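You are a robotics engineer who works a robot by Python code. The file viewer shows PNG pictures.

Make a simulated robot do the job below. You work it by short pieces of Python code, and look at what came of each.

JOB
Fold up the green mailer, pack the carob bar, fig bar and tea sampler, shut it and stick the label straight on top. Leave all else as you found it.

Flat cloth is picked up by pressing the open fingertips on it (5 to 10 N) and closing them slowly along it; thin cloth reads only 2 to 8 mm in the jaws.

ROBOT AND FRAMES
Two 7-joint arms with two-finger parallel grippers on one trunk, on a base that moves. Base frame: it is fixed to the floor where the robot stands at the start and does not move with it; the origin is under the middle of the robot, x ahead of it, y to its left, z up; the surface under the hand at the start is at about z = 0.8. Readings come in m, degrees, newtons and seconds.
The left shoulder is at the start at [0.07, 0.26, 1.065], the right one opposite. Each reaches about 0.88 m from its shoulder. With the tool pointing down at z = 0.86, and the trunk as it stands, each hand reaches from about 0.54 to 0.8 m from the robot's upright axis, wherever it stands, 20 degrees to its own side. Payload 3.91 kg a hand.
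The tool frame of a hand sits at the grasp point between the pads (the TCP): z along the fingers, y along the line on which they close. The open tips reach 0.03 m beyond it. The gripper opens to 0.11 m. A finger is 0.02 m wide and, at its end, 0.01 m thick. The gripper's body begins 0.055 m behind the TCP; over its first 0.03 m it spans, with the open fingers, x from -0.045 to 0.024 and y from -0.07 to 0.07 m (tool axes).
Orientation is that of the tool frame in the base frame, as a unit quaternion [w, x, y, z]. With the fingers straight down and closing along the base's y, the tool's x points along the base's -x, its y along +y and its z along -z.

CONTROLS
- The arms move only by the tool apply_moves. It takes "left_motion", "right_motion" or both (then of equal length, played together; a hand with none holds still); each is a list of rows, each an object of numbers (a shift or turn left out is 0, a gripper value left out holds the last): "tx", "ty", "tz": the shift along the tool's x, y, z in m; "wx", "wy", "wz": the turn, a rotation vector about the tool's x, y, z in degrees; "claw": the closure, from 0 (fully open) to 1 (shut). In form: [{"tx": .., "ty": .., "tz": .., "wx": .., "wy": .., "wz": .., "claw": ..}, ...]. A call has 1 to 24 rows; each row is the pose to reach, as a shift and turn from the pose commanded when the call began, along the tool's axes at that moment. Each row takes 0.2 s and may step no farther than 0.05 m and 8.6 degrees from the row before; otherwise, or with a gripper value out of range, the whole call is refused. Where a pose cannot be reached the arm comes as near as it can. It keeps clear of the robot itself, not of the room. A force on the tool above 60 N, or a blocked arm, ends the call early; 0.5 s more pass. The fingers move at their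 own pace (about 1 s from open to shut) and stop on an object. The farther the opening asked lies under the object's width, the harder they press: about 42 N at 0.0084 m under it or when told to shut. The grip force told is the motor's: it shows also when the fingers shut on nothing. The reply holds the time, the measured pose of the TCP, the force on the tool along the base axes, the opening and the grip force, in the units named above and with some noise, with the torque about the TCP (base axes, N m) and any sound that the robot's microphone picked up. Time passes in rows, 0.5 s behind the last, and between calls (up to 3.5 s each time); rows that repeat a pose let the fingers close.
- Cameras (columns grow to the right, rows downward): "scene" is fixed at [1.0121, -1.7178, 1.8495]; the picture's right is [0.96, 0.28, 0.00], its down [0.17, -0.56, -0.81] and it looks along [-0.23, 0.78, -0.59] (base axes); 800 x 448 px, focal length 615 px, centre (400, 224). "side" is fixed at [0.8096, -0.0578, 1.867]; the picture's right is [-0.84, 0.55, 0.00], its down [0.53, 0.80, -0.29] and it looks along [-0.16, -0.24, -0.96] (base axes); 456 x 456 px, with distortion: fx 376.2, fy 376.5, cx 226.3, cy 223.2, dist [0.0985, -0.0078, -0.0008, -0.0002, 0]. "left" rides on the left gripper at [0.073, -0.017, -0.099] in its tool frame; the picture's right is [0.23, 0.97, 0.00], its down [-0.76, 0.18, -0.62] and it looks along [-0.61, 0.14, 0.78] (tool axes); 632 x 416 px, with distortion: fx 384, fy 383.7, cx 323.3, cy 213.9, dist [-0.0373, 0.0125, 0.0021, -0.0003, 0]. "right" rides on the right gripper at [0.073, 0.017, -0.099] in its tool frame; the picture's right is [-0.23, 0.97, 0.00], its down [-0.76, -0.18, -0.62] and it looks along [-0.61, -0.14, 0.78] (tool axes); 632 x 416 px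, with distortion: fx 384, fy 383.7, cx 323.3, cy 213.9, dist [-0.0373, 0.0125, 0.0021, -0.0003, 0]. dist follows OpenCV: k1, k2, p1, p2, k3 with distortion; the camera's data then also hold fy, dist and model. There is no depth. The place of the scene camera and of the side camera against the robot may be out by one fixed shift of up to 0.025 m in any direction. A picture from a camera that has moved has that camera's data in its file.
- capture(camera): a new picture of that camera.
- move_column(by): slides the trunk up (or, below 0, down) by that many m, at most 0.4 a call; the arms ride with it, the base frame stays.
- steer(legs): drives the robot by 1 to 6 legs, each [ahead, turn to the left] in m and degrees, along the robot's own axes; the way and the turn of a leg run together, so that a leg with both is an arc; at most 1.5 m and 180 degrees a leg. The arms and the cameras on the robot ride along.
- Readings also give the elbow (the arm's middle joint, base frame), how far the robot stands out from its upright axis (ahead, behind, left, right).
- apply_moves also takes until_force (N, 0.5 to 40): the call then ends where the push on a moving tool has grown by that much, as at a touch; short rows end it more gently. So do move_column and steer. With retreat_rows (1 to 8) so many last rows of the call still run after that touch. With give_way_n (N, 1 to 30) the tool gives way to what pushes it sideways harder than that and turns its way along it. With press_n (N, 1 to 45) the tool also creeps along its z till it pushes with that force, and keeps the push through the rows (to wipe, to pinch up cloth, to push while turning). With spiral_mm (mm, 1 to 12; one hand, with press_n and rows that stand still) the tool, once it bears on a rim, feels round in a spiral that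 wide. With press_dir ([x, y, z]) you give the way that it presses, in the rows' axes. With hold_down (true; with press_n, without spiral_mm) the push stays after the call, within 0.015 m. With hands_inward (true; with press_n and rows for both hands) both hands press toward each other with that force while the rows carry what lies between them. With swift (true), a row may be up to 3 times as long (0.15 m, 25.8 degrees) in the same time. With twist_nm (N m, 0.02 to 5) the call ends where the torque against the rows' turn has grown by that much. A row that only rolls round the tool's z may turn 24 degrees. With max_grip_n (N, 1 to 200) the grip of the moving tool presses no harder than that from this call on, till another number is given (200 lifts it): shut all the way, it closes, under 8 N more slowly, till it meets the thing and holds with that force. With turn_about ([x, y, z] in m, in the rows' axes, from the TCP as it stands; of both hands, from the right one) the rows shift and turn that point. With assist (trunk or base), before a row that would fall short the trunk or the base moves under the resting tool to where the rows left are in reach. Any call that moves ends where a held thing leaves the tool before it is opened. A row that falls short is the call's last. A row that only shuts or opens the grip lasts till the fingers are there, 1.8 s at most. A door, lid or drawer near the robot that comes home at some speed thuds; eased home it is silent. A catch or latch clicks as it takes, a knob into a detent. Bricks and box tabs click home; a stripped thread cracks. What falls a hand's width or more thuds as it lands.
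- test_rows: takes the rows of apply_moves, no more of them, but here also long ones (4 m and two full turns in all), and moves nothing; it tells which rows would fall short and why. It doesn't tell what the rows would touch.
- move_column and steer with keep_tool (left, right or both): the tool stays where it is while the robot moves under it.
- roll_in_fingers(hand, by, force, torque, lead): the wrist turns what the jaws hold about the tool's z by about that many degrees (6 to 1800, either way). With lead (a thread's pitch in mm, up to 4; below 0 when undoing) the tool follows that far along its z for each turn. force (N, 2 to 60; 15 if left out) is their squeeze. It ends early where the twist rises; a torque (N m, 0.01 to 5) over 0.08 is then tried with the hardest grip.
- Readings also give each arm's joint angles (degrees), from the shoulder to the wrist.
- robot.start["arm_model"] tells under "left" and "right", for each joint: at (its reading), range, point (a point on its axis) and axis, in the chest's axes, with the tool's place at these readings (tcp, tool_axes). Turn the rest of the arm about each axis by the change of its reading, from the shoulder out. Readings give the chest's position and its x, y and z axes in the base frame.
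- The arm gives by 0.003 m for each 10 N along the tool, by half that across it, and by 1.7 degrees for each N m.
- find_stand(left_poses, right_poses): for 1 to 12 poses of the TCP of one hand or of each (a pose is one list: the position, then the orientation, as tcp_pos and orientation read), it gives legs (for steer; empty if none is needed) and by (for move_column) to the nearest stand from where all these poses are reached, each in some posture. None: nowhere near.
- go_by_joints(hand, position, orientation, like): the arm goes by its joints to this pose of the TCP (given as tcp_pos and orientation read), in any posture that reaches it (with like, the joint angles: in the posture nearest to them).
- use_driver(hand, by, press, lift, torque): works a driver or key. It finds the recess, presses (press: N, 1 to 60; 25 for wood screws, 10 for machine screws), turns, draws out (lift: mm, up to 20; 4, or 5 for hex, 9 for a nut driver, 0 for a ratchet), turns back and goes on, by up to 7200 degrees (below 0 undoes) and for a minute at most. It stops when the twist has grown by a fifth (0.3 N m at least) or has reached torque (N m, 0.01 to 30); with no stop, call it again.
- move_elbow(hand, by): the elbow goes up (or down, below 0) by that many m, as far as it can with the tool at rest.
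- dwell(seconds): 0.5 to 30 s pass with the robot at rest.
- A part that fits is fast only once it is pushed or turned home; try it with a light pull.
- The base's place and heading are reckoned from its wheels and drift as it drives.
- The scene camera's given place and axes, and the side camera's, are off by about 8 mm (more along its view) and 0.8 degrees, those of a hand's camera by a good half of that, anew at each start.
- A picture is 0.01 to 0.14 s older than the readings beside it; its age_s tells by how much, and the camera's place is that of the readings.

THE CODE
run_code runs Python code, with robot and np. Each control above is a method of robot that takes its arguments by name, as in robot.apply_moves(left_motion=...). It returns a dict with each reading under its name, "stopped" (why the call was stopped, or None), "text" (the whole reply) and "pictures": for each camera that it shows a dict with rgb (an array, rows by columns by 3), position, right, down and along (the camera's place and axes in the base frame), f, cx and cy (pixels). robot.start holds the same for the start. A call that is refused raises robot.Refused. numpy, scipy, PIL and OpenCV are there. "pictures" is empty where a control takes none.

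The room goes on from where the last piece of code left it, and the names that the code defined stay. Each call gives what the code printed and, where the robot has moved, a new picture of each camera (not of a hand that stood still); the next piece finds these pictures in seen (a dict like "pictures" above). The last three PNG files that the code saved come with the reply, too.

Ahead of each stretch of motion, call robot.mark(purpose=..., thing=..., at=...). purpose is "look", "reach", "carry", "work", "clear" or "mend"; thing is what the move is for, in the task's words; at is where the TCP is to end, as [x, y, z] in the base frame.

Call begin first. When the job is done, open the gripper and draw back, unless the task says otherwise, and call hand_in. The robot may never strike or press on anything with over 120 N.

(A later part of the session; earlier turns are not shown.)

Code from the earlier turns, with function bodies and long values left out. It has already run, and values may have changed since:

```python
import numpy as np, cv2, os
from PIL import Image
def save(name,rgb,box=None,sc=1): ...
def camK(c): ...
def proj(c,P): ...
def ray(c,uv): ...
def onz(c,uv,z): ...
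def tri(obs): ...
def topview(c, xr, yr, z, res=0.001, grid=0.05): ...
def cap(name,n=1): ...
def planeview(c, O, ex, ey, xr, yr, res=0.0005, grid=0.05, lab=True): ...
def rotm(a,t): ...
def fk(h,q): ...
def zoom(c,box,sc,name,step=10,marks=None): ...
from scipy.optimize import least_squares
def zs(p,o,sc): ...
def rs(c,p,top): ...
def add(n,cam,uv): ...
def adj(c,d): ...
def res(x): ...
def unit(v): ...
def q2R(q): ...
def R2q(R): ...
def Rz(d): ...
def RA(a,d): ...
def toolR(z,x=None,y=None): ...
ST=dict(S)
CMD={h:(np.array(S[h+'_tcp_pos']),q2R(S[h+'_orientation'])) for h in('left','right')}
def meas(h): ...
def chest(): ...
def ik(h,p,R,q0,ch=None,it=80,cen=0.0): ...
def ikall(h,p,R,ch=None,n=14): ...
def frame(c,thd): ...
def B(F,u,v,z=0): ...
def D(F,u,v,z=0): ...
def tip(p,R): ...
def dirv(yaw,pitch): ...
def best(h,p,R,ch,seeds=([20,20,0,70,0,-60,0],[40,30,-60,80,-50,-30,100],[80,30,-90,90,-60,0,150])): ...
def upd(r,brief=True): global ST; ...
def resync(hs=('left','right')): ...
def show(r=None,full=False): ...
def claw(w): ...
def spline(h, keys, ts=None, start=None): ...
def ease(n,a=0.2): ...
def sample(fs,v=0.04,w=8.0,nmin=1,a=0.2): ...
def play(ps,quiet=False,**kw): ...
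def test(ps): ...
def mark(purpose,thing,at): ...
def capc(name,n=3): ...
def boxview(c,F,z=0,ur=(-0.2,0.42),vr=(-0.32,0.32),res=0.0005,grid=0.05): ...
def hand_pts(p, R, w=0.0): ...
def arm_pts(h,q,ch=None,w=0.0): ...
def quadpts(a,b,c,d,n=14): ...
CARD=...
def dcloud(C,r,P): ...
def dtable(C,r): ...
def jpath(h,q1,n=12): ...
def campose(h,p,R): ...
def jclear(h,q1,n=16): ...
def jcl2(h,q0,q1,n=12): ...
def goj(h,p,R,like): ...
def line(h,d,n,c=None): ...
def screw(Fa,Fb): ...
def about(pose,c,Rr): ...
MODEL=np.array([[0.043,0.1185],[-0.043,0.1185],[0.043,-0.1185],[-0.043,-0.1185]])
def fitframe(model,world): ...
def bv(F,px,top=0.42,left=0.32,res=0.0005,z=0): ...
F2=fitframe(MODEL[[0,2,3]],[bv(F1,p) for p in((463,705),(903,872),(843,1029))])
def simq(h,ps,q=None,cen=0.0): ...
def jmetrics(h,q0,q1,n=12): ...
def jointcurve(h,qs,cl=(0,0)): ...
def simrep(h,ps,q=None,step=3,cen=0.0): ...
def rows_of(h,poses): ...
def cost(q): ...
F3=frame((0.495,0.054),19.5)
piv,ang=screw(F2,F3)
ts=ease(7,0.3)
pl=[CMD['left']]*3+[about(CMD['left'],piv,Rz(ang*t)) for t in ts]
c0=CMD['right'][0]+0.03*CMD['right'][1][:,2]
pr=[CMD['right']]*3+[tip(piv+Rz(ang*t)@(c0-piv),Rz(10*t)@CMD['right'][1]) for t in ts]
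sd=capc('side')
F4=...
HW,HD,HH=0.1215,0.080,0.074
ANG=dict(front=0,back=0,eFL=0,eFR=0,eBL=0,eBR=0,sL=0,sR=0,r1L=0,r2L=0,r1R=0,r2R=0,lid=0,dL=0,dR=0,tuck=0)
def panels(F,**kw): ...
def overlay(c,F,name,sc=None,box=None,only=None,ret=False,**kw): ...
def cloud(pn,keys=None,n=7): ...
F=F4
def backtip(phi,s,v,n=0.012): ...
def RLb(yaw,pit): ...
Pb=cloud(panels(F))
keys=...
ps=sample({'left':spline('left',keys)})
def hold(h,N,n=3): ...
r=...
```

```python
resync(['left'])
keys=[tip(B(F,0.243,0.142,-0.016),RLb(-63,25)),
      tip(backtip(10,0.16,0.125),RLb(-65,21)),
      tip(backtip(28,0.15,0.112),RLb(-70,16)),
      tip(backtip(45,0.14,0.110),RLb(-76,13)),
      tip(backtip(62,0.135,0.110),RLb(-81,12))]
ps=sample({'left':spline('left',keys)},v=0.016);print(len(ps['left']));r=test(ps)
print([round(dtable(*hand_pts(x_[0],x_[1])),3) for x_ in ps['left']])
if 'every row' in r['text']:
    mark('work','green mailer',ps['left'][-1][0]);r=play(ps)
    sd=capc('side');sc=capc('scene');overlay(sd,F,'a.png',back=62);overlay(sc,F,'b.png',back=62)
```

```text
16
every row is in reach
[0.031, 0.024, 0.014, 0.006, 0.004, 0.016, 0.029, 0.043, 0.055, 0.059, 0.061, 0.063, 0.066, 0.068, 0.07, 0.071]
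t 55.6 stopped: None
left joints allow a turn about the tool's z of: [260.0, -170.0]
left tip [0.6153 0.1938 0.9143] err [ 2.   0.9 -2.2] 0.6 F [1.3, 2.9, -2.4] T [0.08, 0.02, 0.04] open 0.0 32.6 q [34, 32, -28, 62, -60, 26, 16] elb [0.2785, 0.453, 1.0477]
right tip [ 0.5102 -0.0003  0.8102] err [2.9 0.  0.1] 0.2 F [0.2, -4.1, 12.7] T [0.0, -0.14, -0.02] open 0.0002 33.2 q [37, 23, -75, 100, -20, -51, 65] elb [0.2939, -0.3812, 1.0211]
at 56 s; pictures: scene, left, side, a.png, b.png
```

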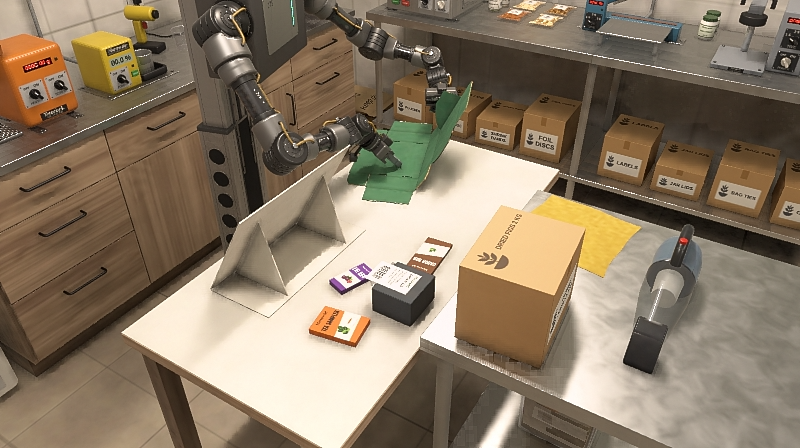

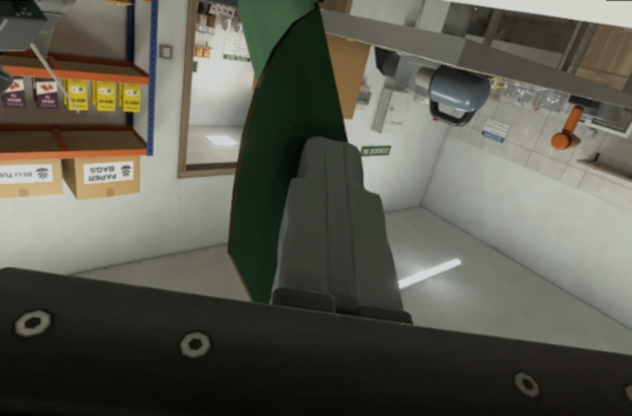

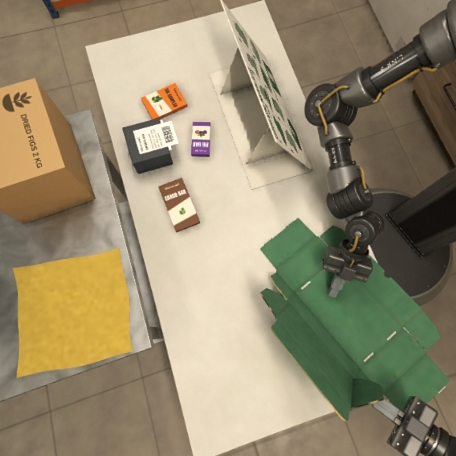

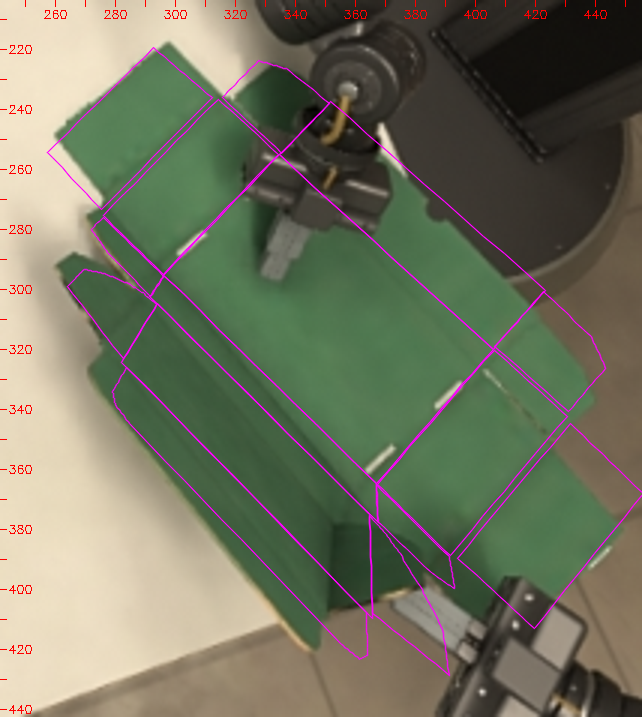

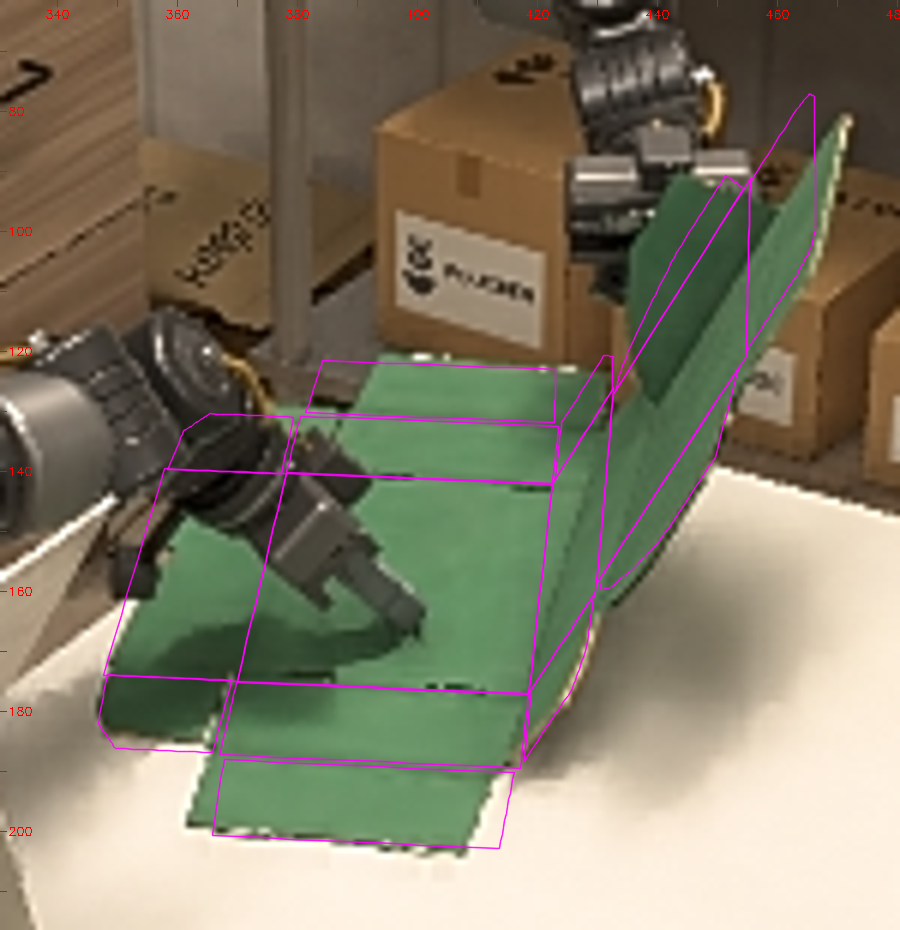

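```python
_ov=overlay
VIEW={}
_zoom=zoom
def zoom(c,box,sc,name,step=10,marks=None):
    VIEW[name]=(c,box,sc);return _zoom(c,box,sc,name,step,marks)
def px(name,p):
    c,box,sc=VIEW[name];return c,np.array(box[:2])+np.array(p)/sc-0.5
def mpoint(pn,F,k):
    if k[0]=='uv': return B(F,k[1],k[2],k[3] if len(k)>3 else 0)
    return pn[k[0]][k[1]]
def fitbox(F,A,free,picks,move=True,w=None):
    th0=np.degrees(np.arctan2(F[1][1,0],F[1][0,0]));A=dict(A)
    def unpack(x):
        Fn=frame(F[0][:2]+x[:2],th0+x[2]) if move else F
        An=dict(A);An.update({k:x[3+i] for i,k in enumerate(free)});return Fn,An
    def rr(x):
        Fn,An=unpack(x);pn=panels(Fn,**An);r=[]
        for k,(c,uv) in picks:
            if k[0]=='edge':
                a_,b_=pn[k[1]][k[2]],pn[k[1]][k[3]];t,v=ray(c,uv);n=unit(np.cross(a_-t,b_-t));r.append(n@v[0]*c['f'])
            else: r+=list(proj(c,mpoint(pn,Fn,k))[0]-uv)
        r+=list(x[:2]/0.05)+[x[2]/20]+[(x[3+i]-A.get(k,0))/60 for i,k in enumerate(free)]
        return np.array(r)
    s=least_squares(rr,np.r_[0,0,0,[A.get(k,0) for k in free]],x_scale=np.r_[0.01,0.01,1,np.ones(len(free))],loss='soft_l1')
    Fn,An=unpack(s.x);print('C',Fn[0],'th %.1f'%(th0+(s.x[2] if move else 0)),{k:round(float(An[k]),1) for k in free},'res',np.round(rr(s.x)[:-3-len(free)],1))
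    return Fn,An
SL={'LB':('uv',0.043,0.1185),'LF':('uv',-0.043,0.1185),'RB':('uv',0.043,-0.1185),'RF':('uv',-0.043,-0.1185),'N':('uv',-0.143,0)}
def s_(p): return sd,np.array([242,204])+np.array(p)/3-0.5
def c_(p): return sc,np.array([331,62])+np.array(p)/6-0.5
picks=[(SL['RB'],s_((191,243))),(SL['LB'],s_((380,459))),(SL['LF'],s_((448,394))),(SL['N'],s_((431,214))),(('iR',1),s_((169,42))),(('iR',2),s_((54,134))),
 (('edge','tuck',3,4),s_((200,510))),(('edge','tuck',3,4),s_((300,635))),(('dR',5),s_((55,266))),(('dR',4),s_((72,252))),(('lid',2),c_((775,203))),(('tuck',4),c_((848,116))),(('dL',5),c_((682,175))),(('dL',4),c_((630,245)))]
F,A=fitbox(F4,dict(back=60,dL=30),['back','lid','tuck','dL'],picks)
lc=cap('left');rc=cap('right')
overlay(sd,F,'a.png',**A);overlay(sc,F,'b.png',**A);overlay(rc,F,'c.png',box=(0,0,632,416),sc=2,**A)
```

```text
C [0.4925 0.0539 0.803 ] th 6.3 {'back': 55.1, 'lid': 9.1, 'tuck': 0.3, 'dL': 60.9} res [-0.2 -0.3  0.2 -0.1  0.9 -0.2 -0.5  0.5  0.  -0.7 -0.1 -0.  -0.5 -0.2 -0.  -0.3  0.1  0.2  1.7 -1.  -1.1 -0.4 -0.5 -0.8  0.6  0.7]
at 56 s; pictures: a.png, b.png, c.png
```

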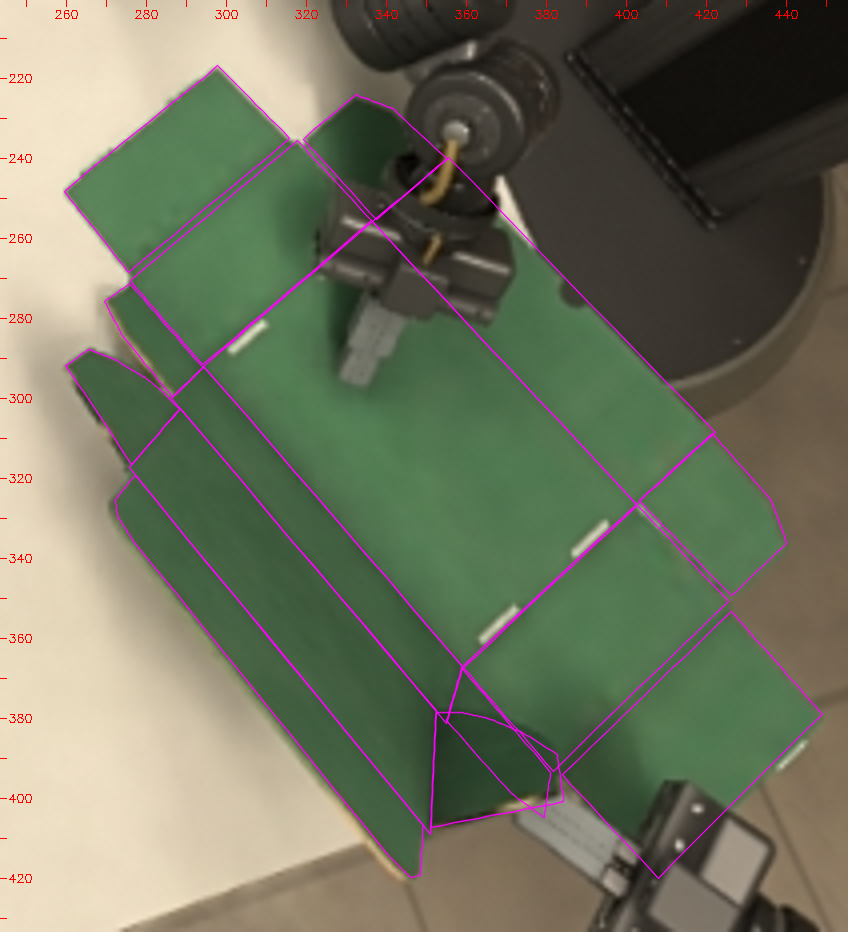

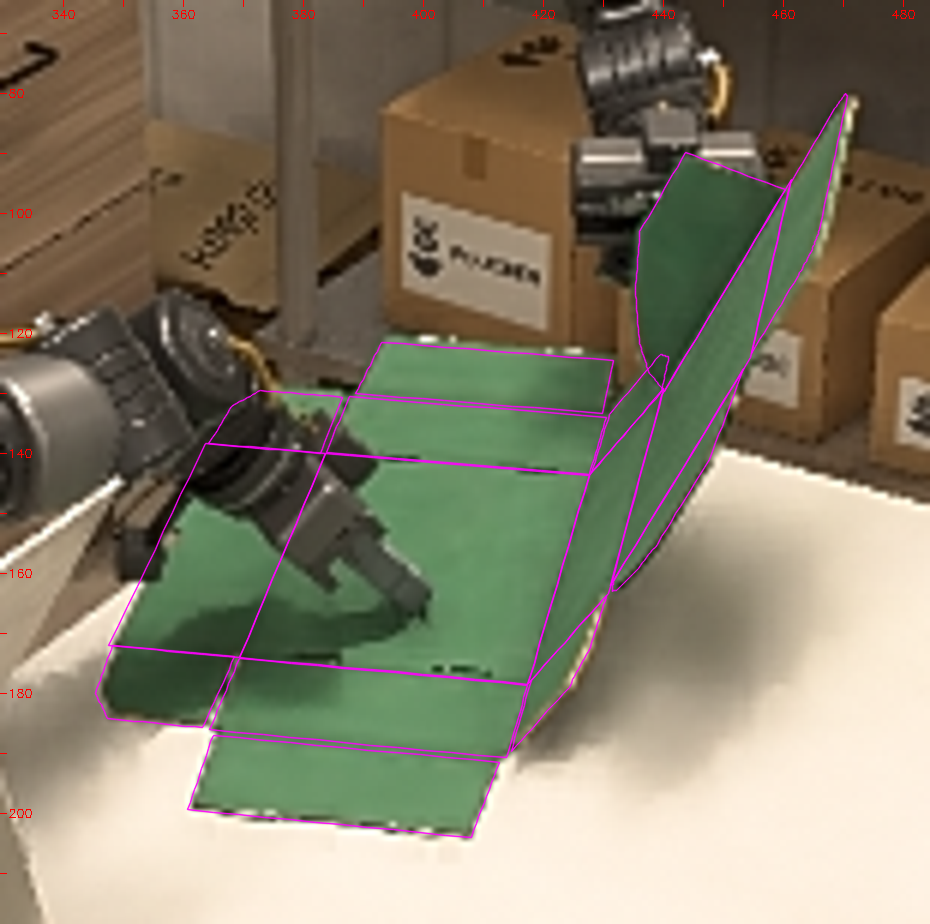

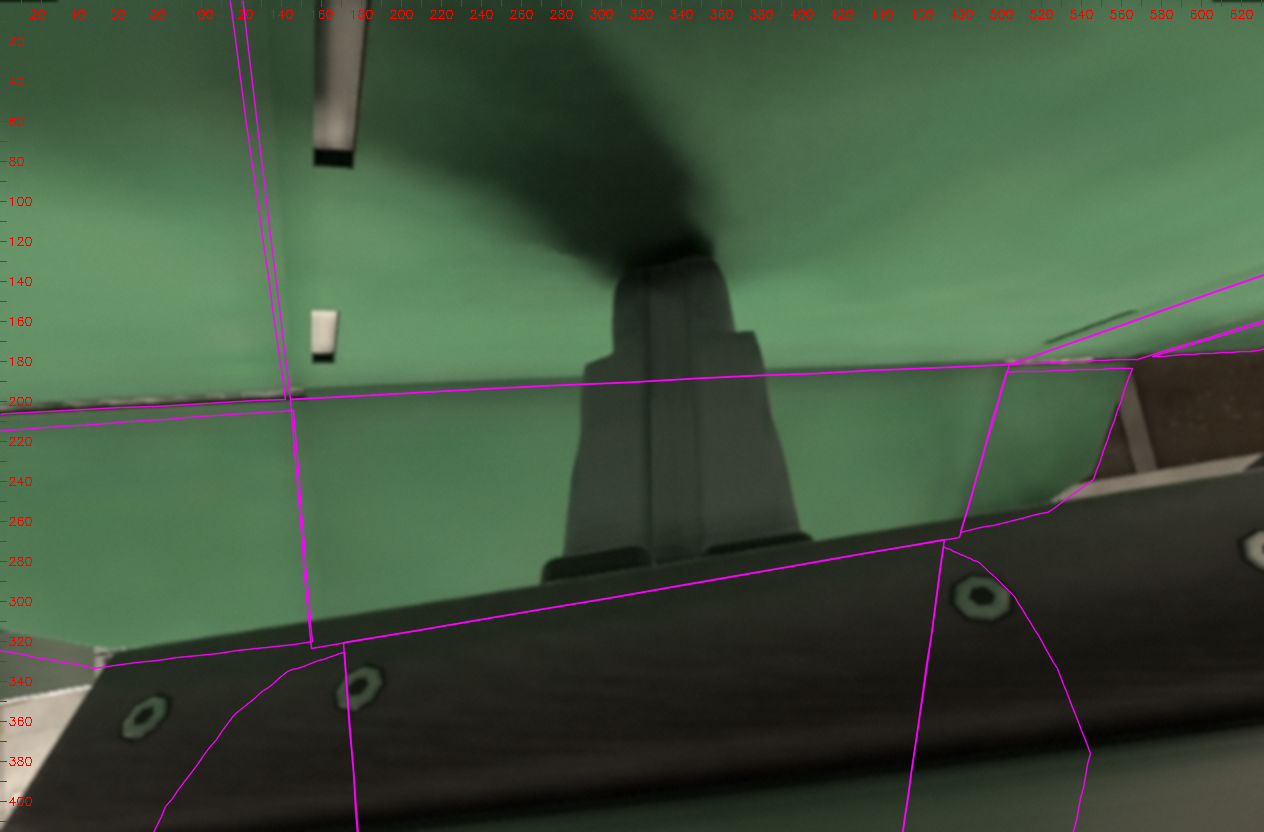

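```python
keys=[tip(backtip(48,0.135,0.128),RLb(-76,12)),tip(backtip(30,0.125,0.13),RLb(-78,12))]
ps=sample({'left':spline('left',keys)},v=0.018);print(len(ps['left']));r=test(ps)
print([round(dtable(*hand_pts(x_[0],x_[1])),3) for x_ in ps['left']],[round(dcloud(*hand_pts(x_[0],x_[1]),cloud(panels(F,back=40),['iL','sL','eBL'])),3) for x_ in ps['left']])
```

```text
7
every row is in reach
[0.072, 0.074, 0.074, 0.073, 0.072, 0.057, 0.048] [0.045, 0.047, 0.049, 0.05, 0.04, 0.025, 0.018]
at 56 s; pictures: scene, side
```

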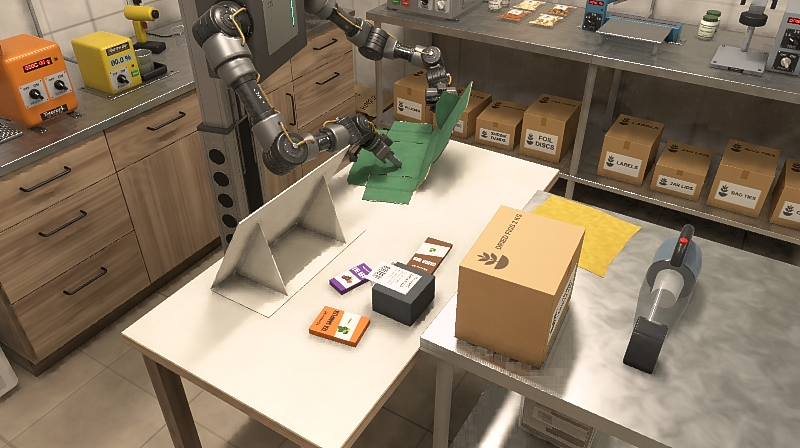

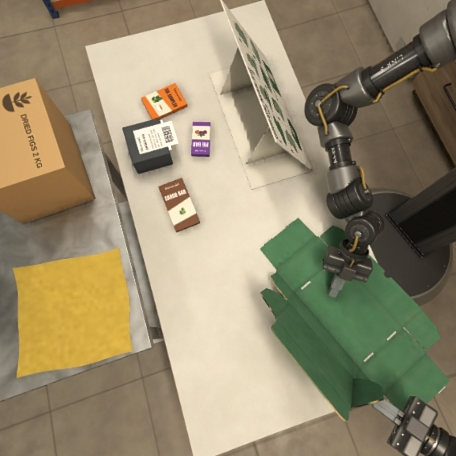

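```python
def look(A,side=True,scene=True,hand=None):
    global sd,sc,lc,rc
    sd=capc('side');sc=capc('scene')
    overlay(sd,F,'a.png',**A);overlay(sc,F,'b.png',**A)
    if hand=='left': lc=cap('left');overlay(lc,F,'c.png',box=(0,0,632,416),sc=2,**A)
    if hand=='right': rc=cap('right');overlay(rc,F,'c.png',box=(0,0,632,416),sc=2,**A)
mark('mend','green mailer',ps['left'][-1][0]);r=play(ps)
A.update(back=33,lid=0,dL=35);look(A,hand='left')
```

```text
t 58.0 stopped: None
left joints allow a turn about the tool's z of: [240.0, -130.0]
left tip [0.6731 0.2039 0.8525] err [ 1.4 -0.5 -2.7] 0.4 F [-0.2, -0.3, -0.1] T [0.02, 0.01, -0.03] open 0.0 32.0 q [55, 18, -83, 12, -21, 73, 36] elb [0.372, 0.3479, 1.0915]
right tip [ 0.5106 -0.0004  0.8101] err [ 3.2 -0.1 -0.1] 0.4 F [0.8, -3.5, 14.9] T [0.03, -0.15, -0.07] open 0.0002 32.4 q [37, 23, -75, 100, -20, -51, 65] elb [0.2939, -0.3812, 1.0211]
at 58 s; pictures: scene, left, side, a.png, b.png, c.png
```

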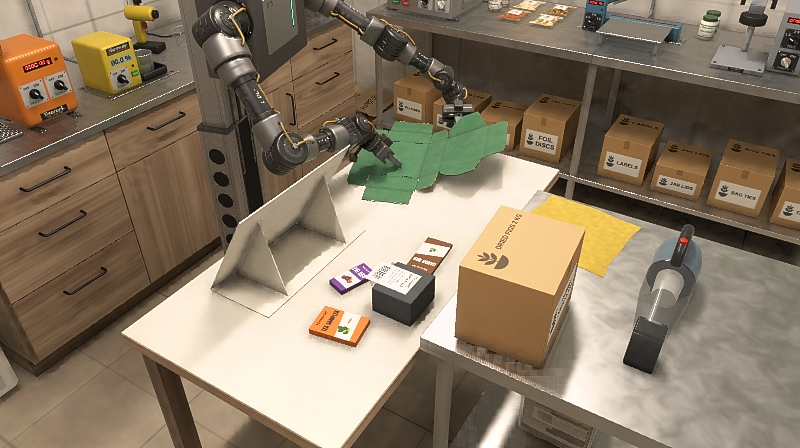

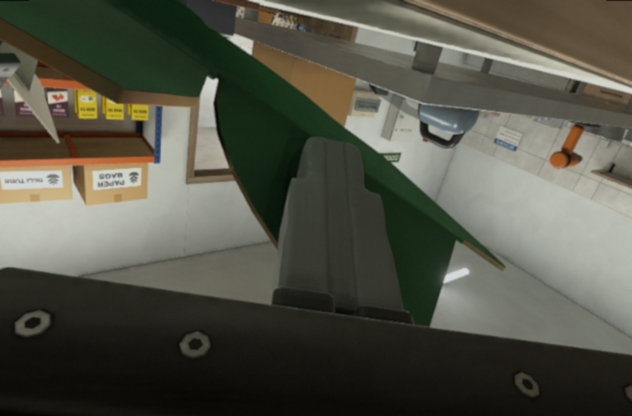

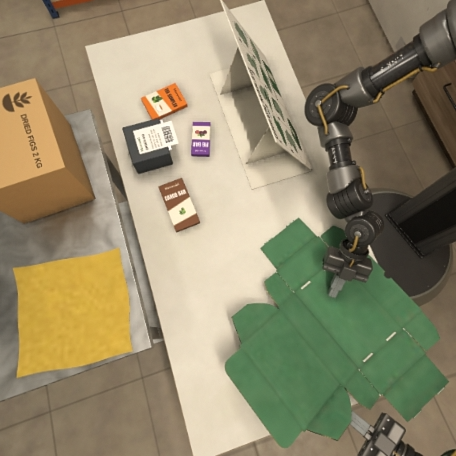

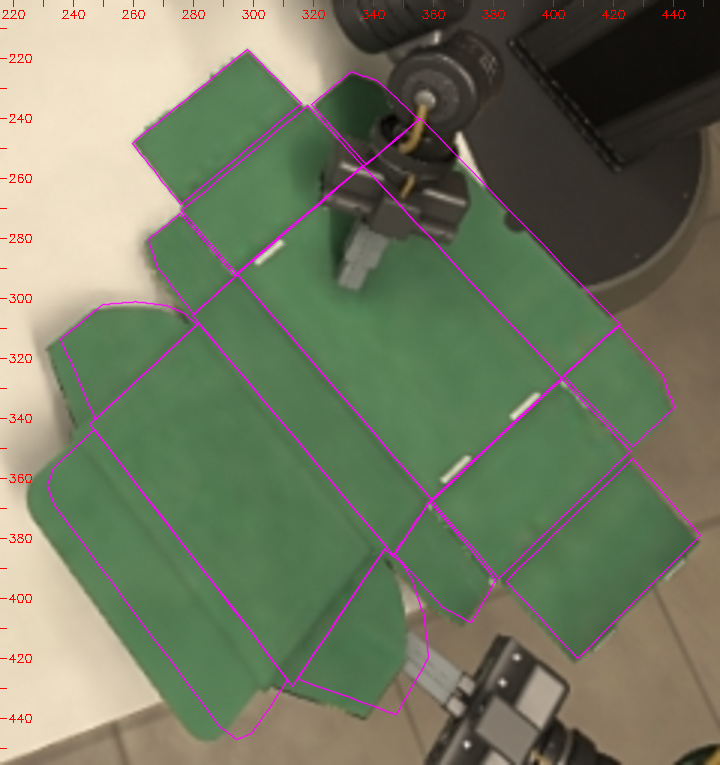

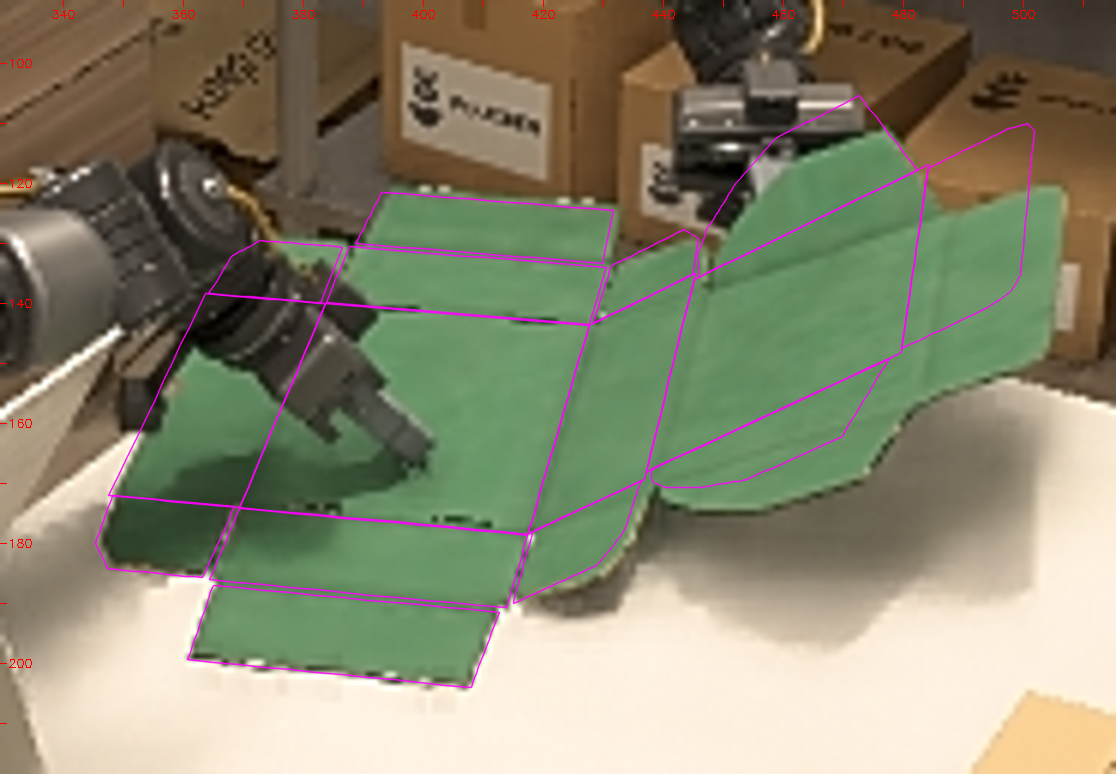

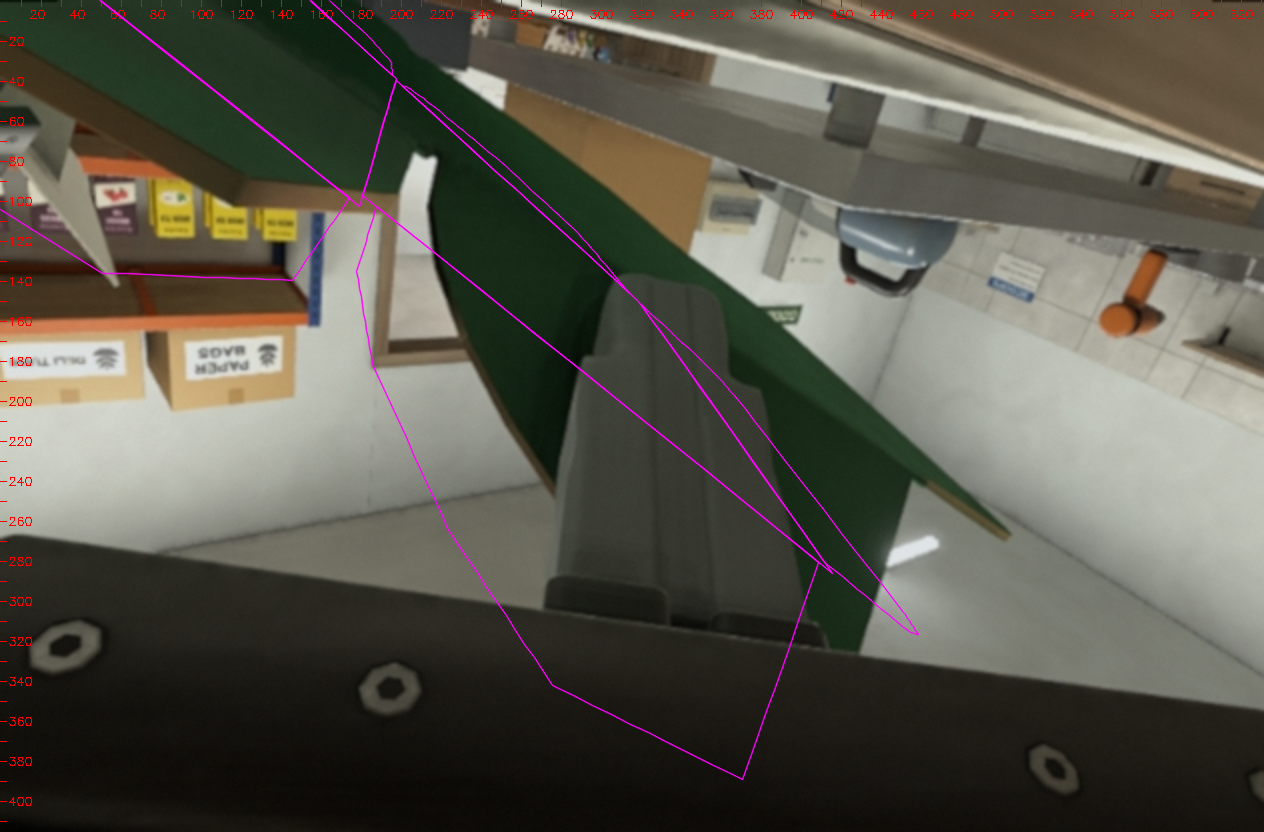

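```python
F=frame((0.4925,0.0539),5.9)
A.update(back=27,lid=-2,dL=35)
k1=[tip(backtip(21,0.13,0.122),RLb(-73,14)),tip(backtip(21,0.132,0.097),RLb(-73,14))]
k2=[tip(backtip(a,0.132,0.097),RLb(y,p_)) for a,y,p_ in((35,-75,12),(50,-79,10),(65,-83,8),(80,-86,8),(96,-88,8))]
ps=sample({'left':spline('left',k1+k2)},v=0.016);print(len(ps['left']));r=test(ps)
print([round(dtable(*hand_pts(x_[0],x_[1])),3) for x_ in ps['left']])
for k,a in zip(k1+k2,(27,27,33,47,60,75,90)):
    pn=panels(F,back=a,lid=0 if a<30 else 8,dL=35);print(a,[round(dcloud(*hand_pts(*k),cloud(pn,[n_])),3) for n_ in('eBL','dL','lid','iL')])
```

```text
21
every row is in reach
[0.046, 0.041, 0.035, 0.031, 0.032, 0.032, 0.038, 0.038, 0.041, 0.044, 0.048, 0.05, 0.053, 0.056, 0.059, 0.061, 0.061, 0.061, 0.061, 0.061, 0.06]
27 [0.01, 0.018, 0.017, 0.054]
27 [0.007, 0.006, 0.006, 0.055]
33 [0.025, -0.002, 0.001, 0.05]
47 [0.023, -0.003, 0.001, 0.049]
60 [0.023, -0.004, 0.001, 0.048]
75 [0.025, -0.002, 0.001, 0.05]
90 [0.028, -0.002, 0.001, 0.052]
at 58 s; pictures: scene, side
```

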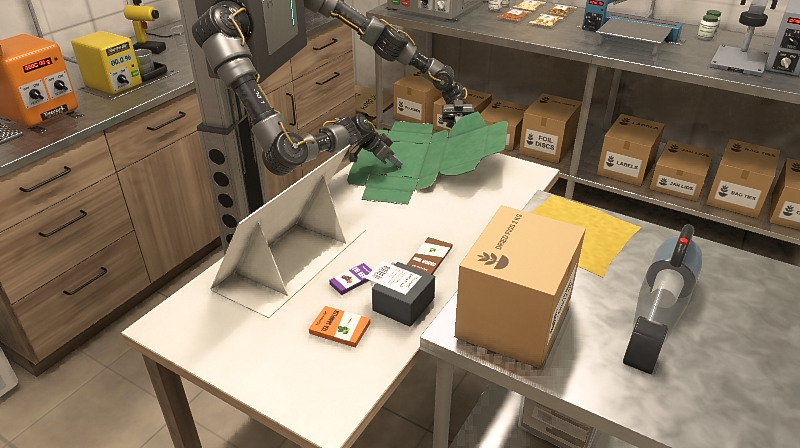

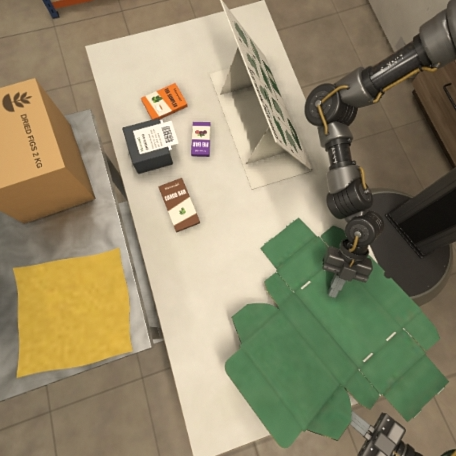

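```python
mark('work','green mailer',CMD['right'][0]);r=hold('right',26,2)
mark('work','green mailer',ps['left'][-1][0]);r=play({'left':ps['left']+[ps['left'][-1]]*2})
A.update(back=91,lid=10,dL=40);look(A,hand='left')
```

```text
t 58.9 stopped: None
right joints allow a turn about the tool's z of: [160.0, -290.0]
left tip [0.6721 0.2043 0.8542] err [ 0.4 -0.1 -1. ] 0.4 F [-0.2, -0.1, -0.1] T [0.02, 0.0, -0.03] open 0.0 32.5 q [55, 18, -83, 12, -21, 73, 36] elb [0.3751, 0.3465, 1.0884]
right tip [ 0.5104 -0.0005  0.81  ] err [0. 0. 0.] 0.0 F [-0.4, -4.9, 25.2] T [0.05, -0.27, -0.04] open 0.0002 31.7 q [37, 23, -76, 99, -18, -51, 64] elb [0.2926, -0.3795, 1.0192]
t 63.5 stopped: None
left joints allow a turn about the tool's z of: [260.0, -170.0]
left tip [0.5629 0.158  0.9351] err [ 2.4 -0.4 -0.4] 0.5 F [1.1, -0.8, -0.1] T [0.0, 0.01, 0.02] open 0.0 32.3 q [44, 42, -64, 73, -32, 45, 34] elb [0.2858, 0.4922, 1.0954]
right tip [ 0.5105 -0.0003  0.81  ] err [0.  0.1 0. ] 0.1 F [-0.8, -5.1, 25.7] T [0.07, -0.28, -0.08] open 0.0002 32.9 q [37, 23, -76, 100, -18, -51, 64] elb [0.2926, -0.3795, 1.0192]
at 64 s; pictures: scene, left, side, a.png, b.png, c.png
```

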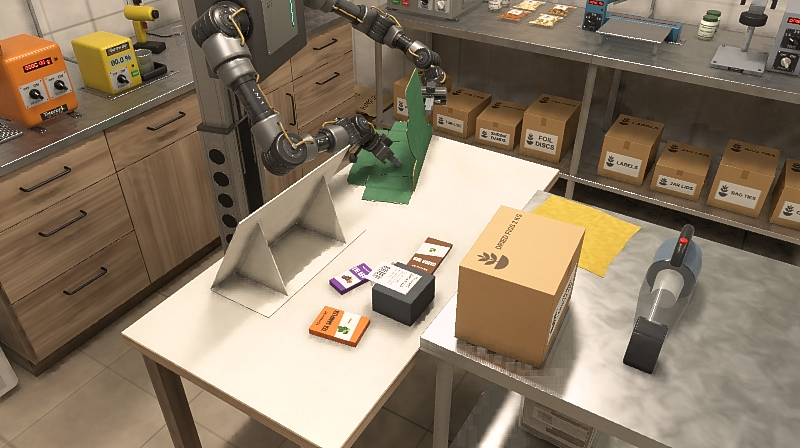

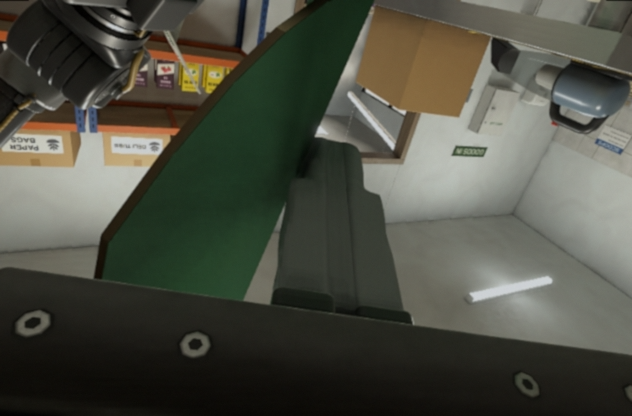

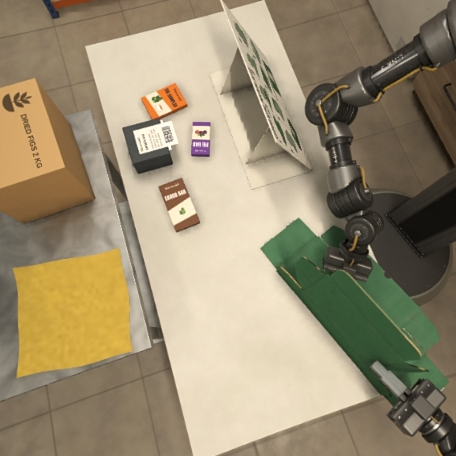

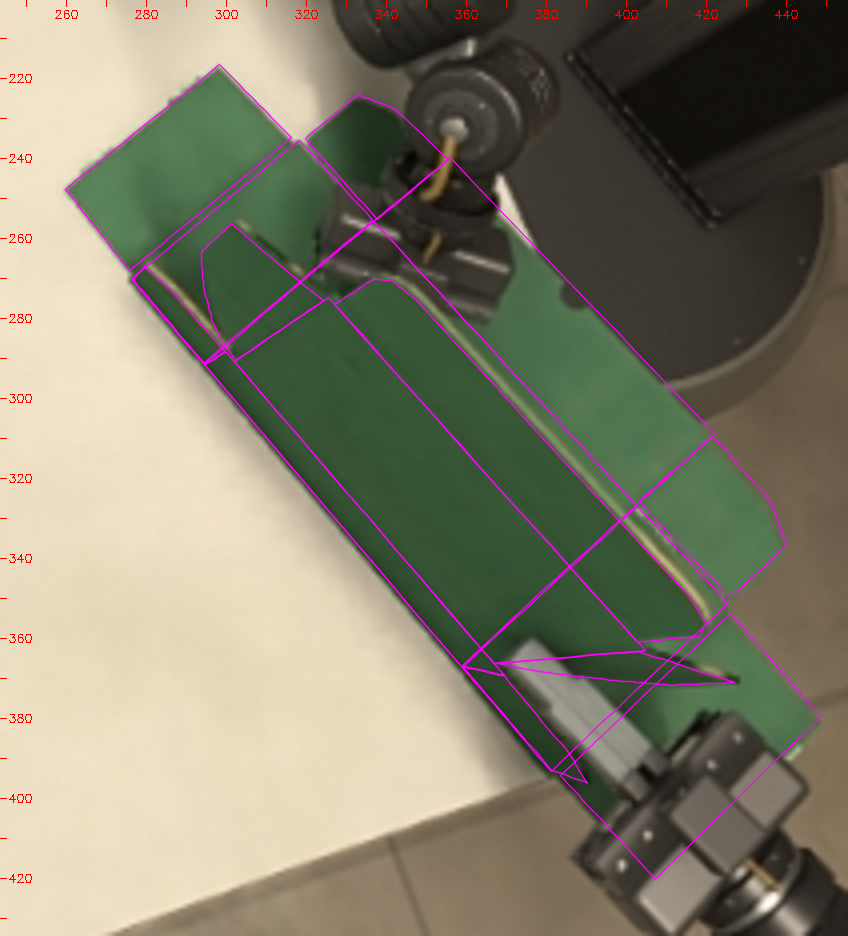

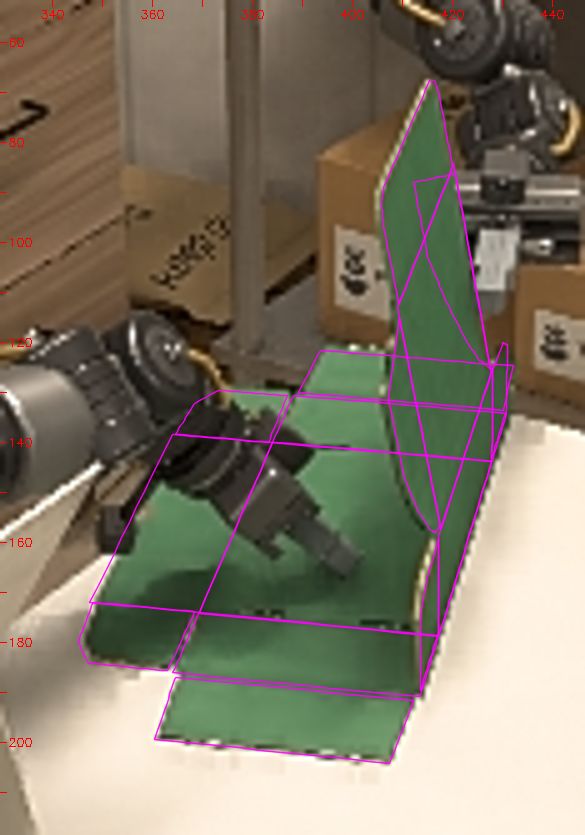

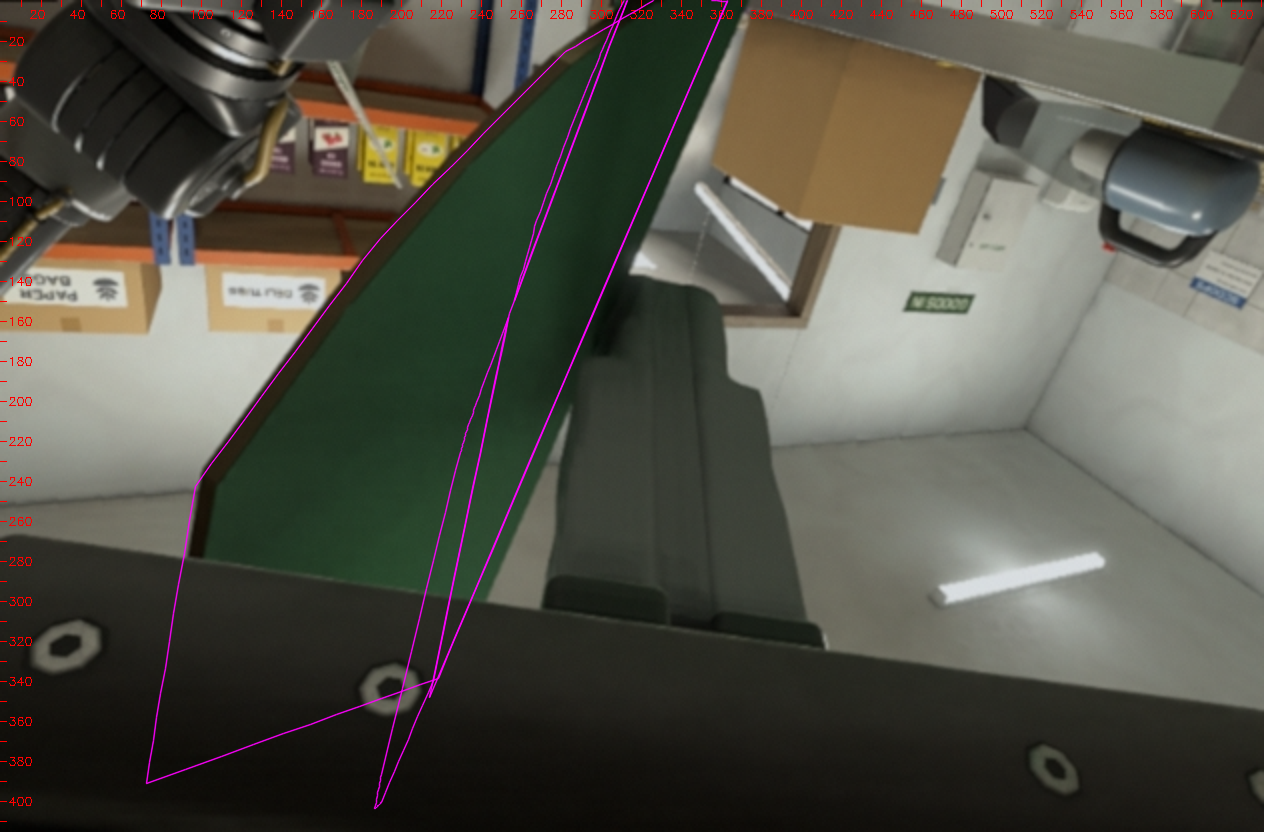

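```python
Cr,rr=arm_pts('right',np.array(ST['right_joint angles']))
for a in(110,116,122): print(a,dcloud(Cr,rr,cloud(panels(F,back=a,lid=10,dL=40),['lid','tuck','dR','dL','back','eBR'])))
k=[tip(backtip(a,0.132,0.097),RLb(-88,8)) for a in(102,109,115,119,120.5,120.5,116,108,100,92,86,83)]
r=test({'left':k})
mark('work','green mailer',k[4][0]);r=play({'left':k})
A.update(back=92,lid=0,dL=38);look(A,hand='left')
```

```text
110 0.03332878351460766
116 0.01632875298141464
122 -0.004513428342408414
every row is in reach
t 66.9 stopped: None
left joints allow a turn about the tool's z of: [280.0, -180.0]
left tip [0.593  0.1623 0.9301] err [ 2.8  0.8 -2.4] 0.4 F [0.0, 0.0, -0.8] T [-0.04, 0.0, 0.03] open 0.0 32.3 q [49, 38, -67, 63, -35, 50, 32] elb [0.3145, 0.4723, 1.1025]
right tip [ 0.5105 -0.0003  0.81  ] err [0.  0.1 0. ] 0.2 F [-0.2, -4.9, 26.8] T [0.07, -0.26, -0.06] open 0.0002 32.5 q [37, 23, -76, 99, -18, -51, 64] elb [0.2926, -0.3795, 1.0192]
at 67 s; pictures: scene, left, side, a.png, b.png, c.png
```

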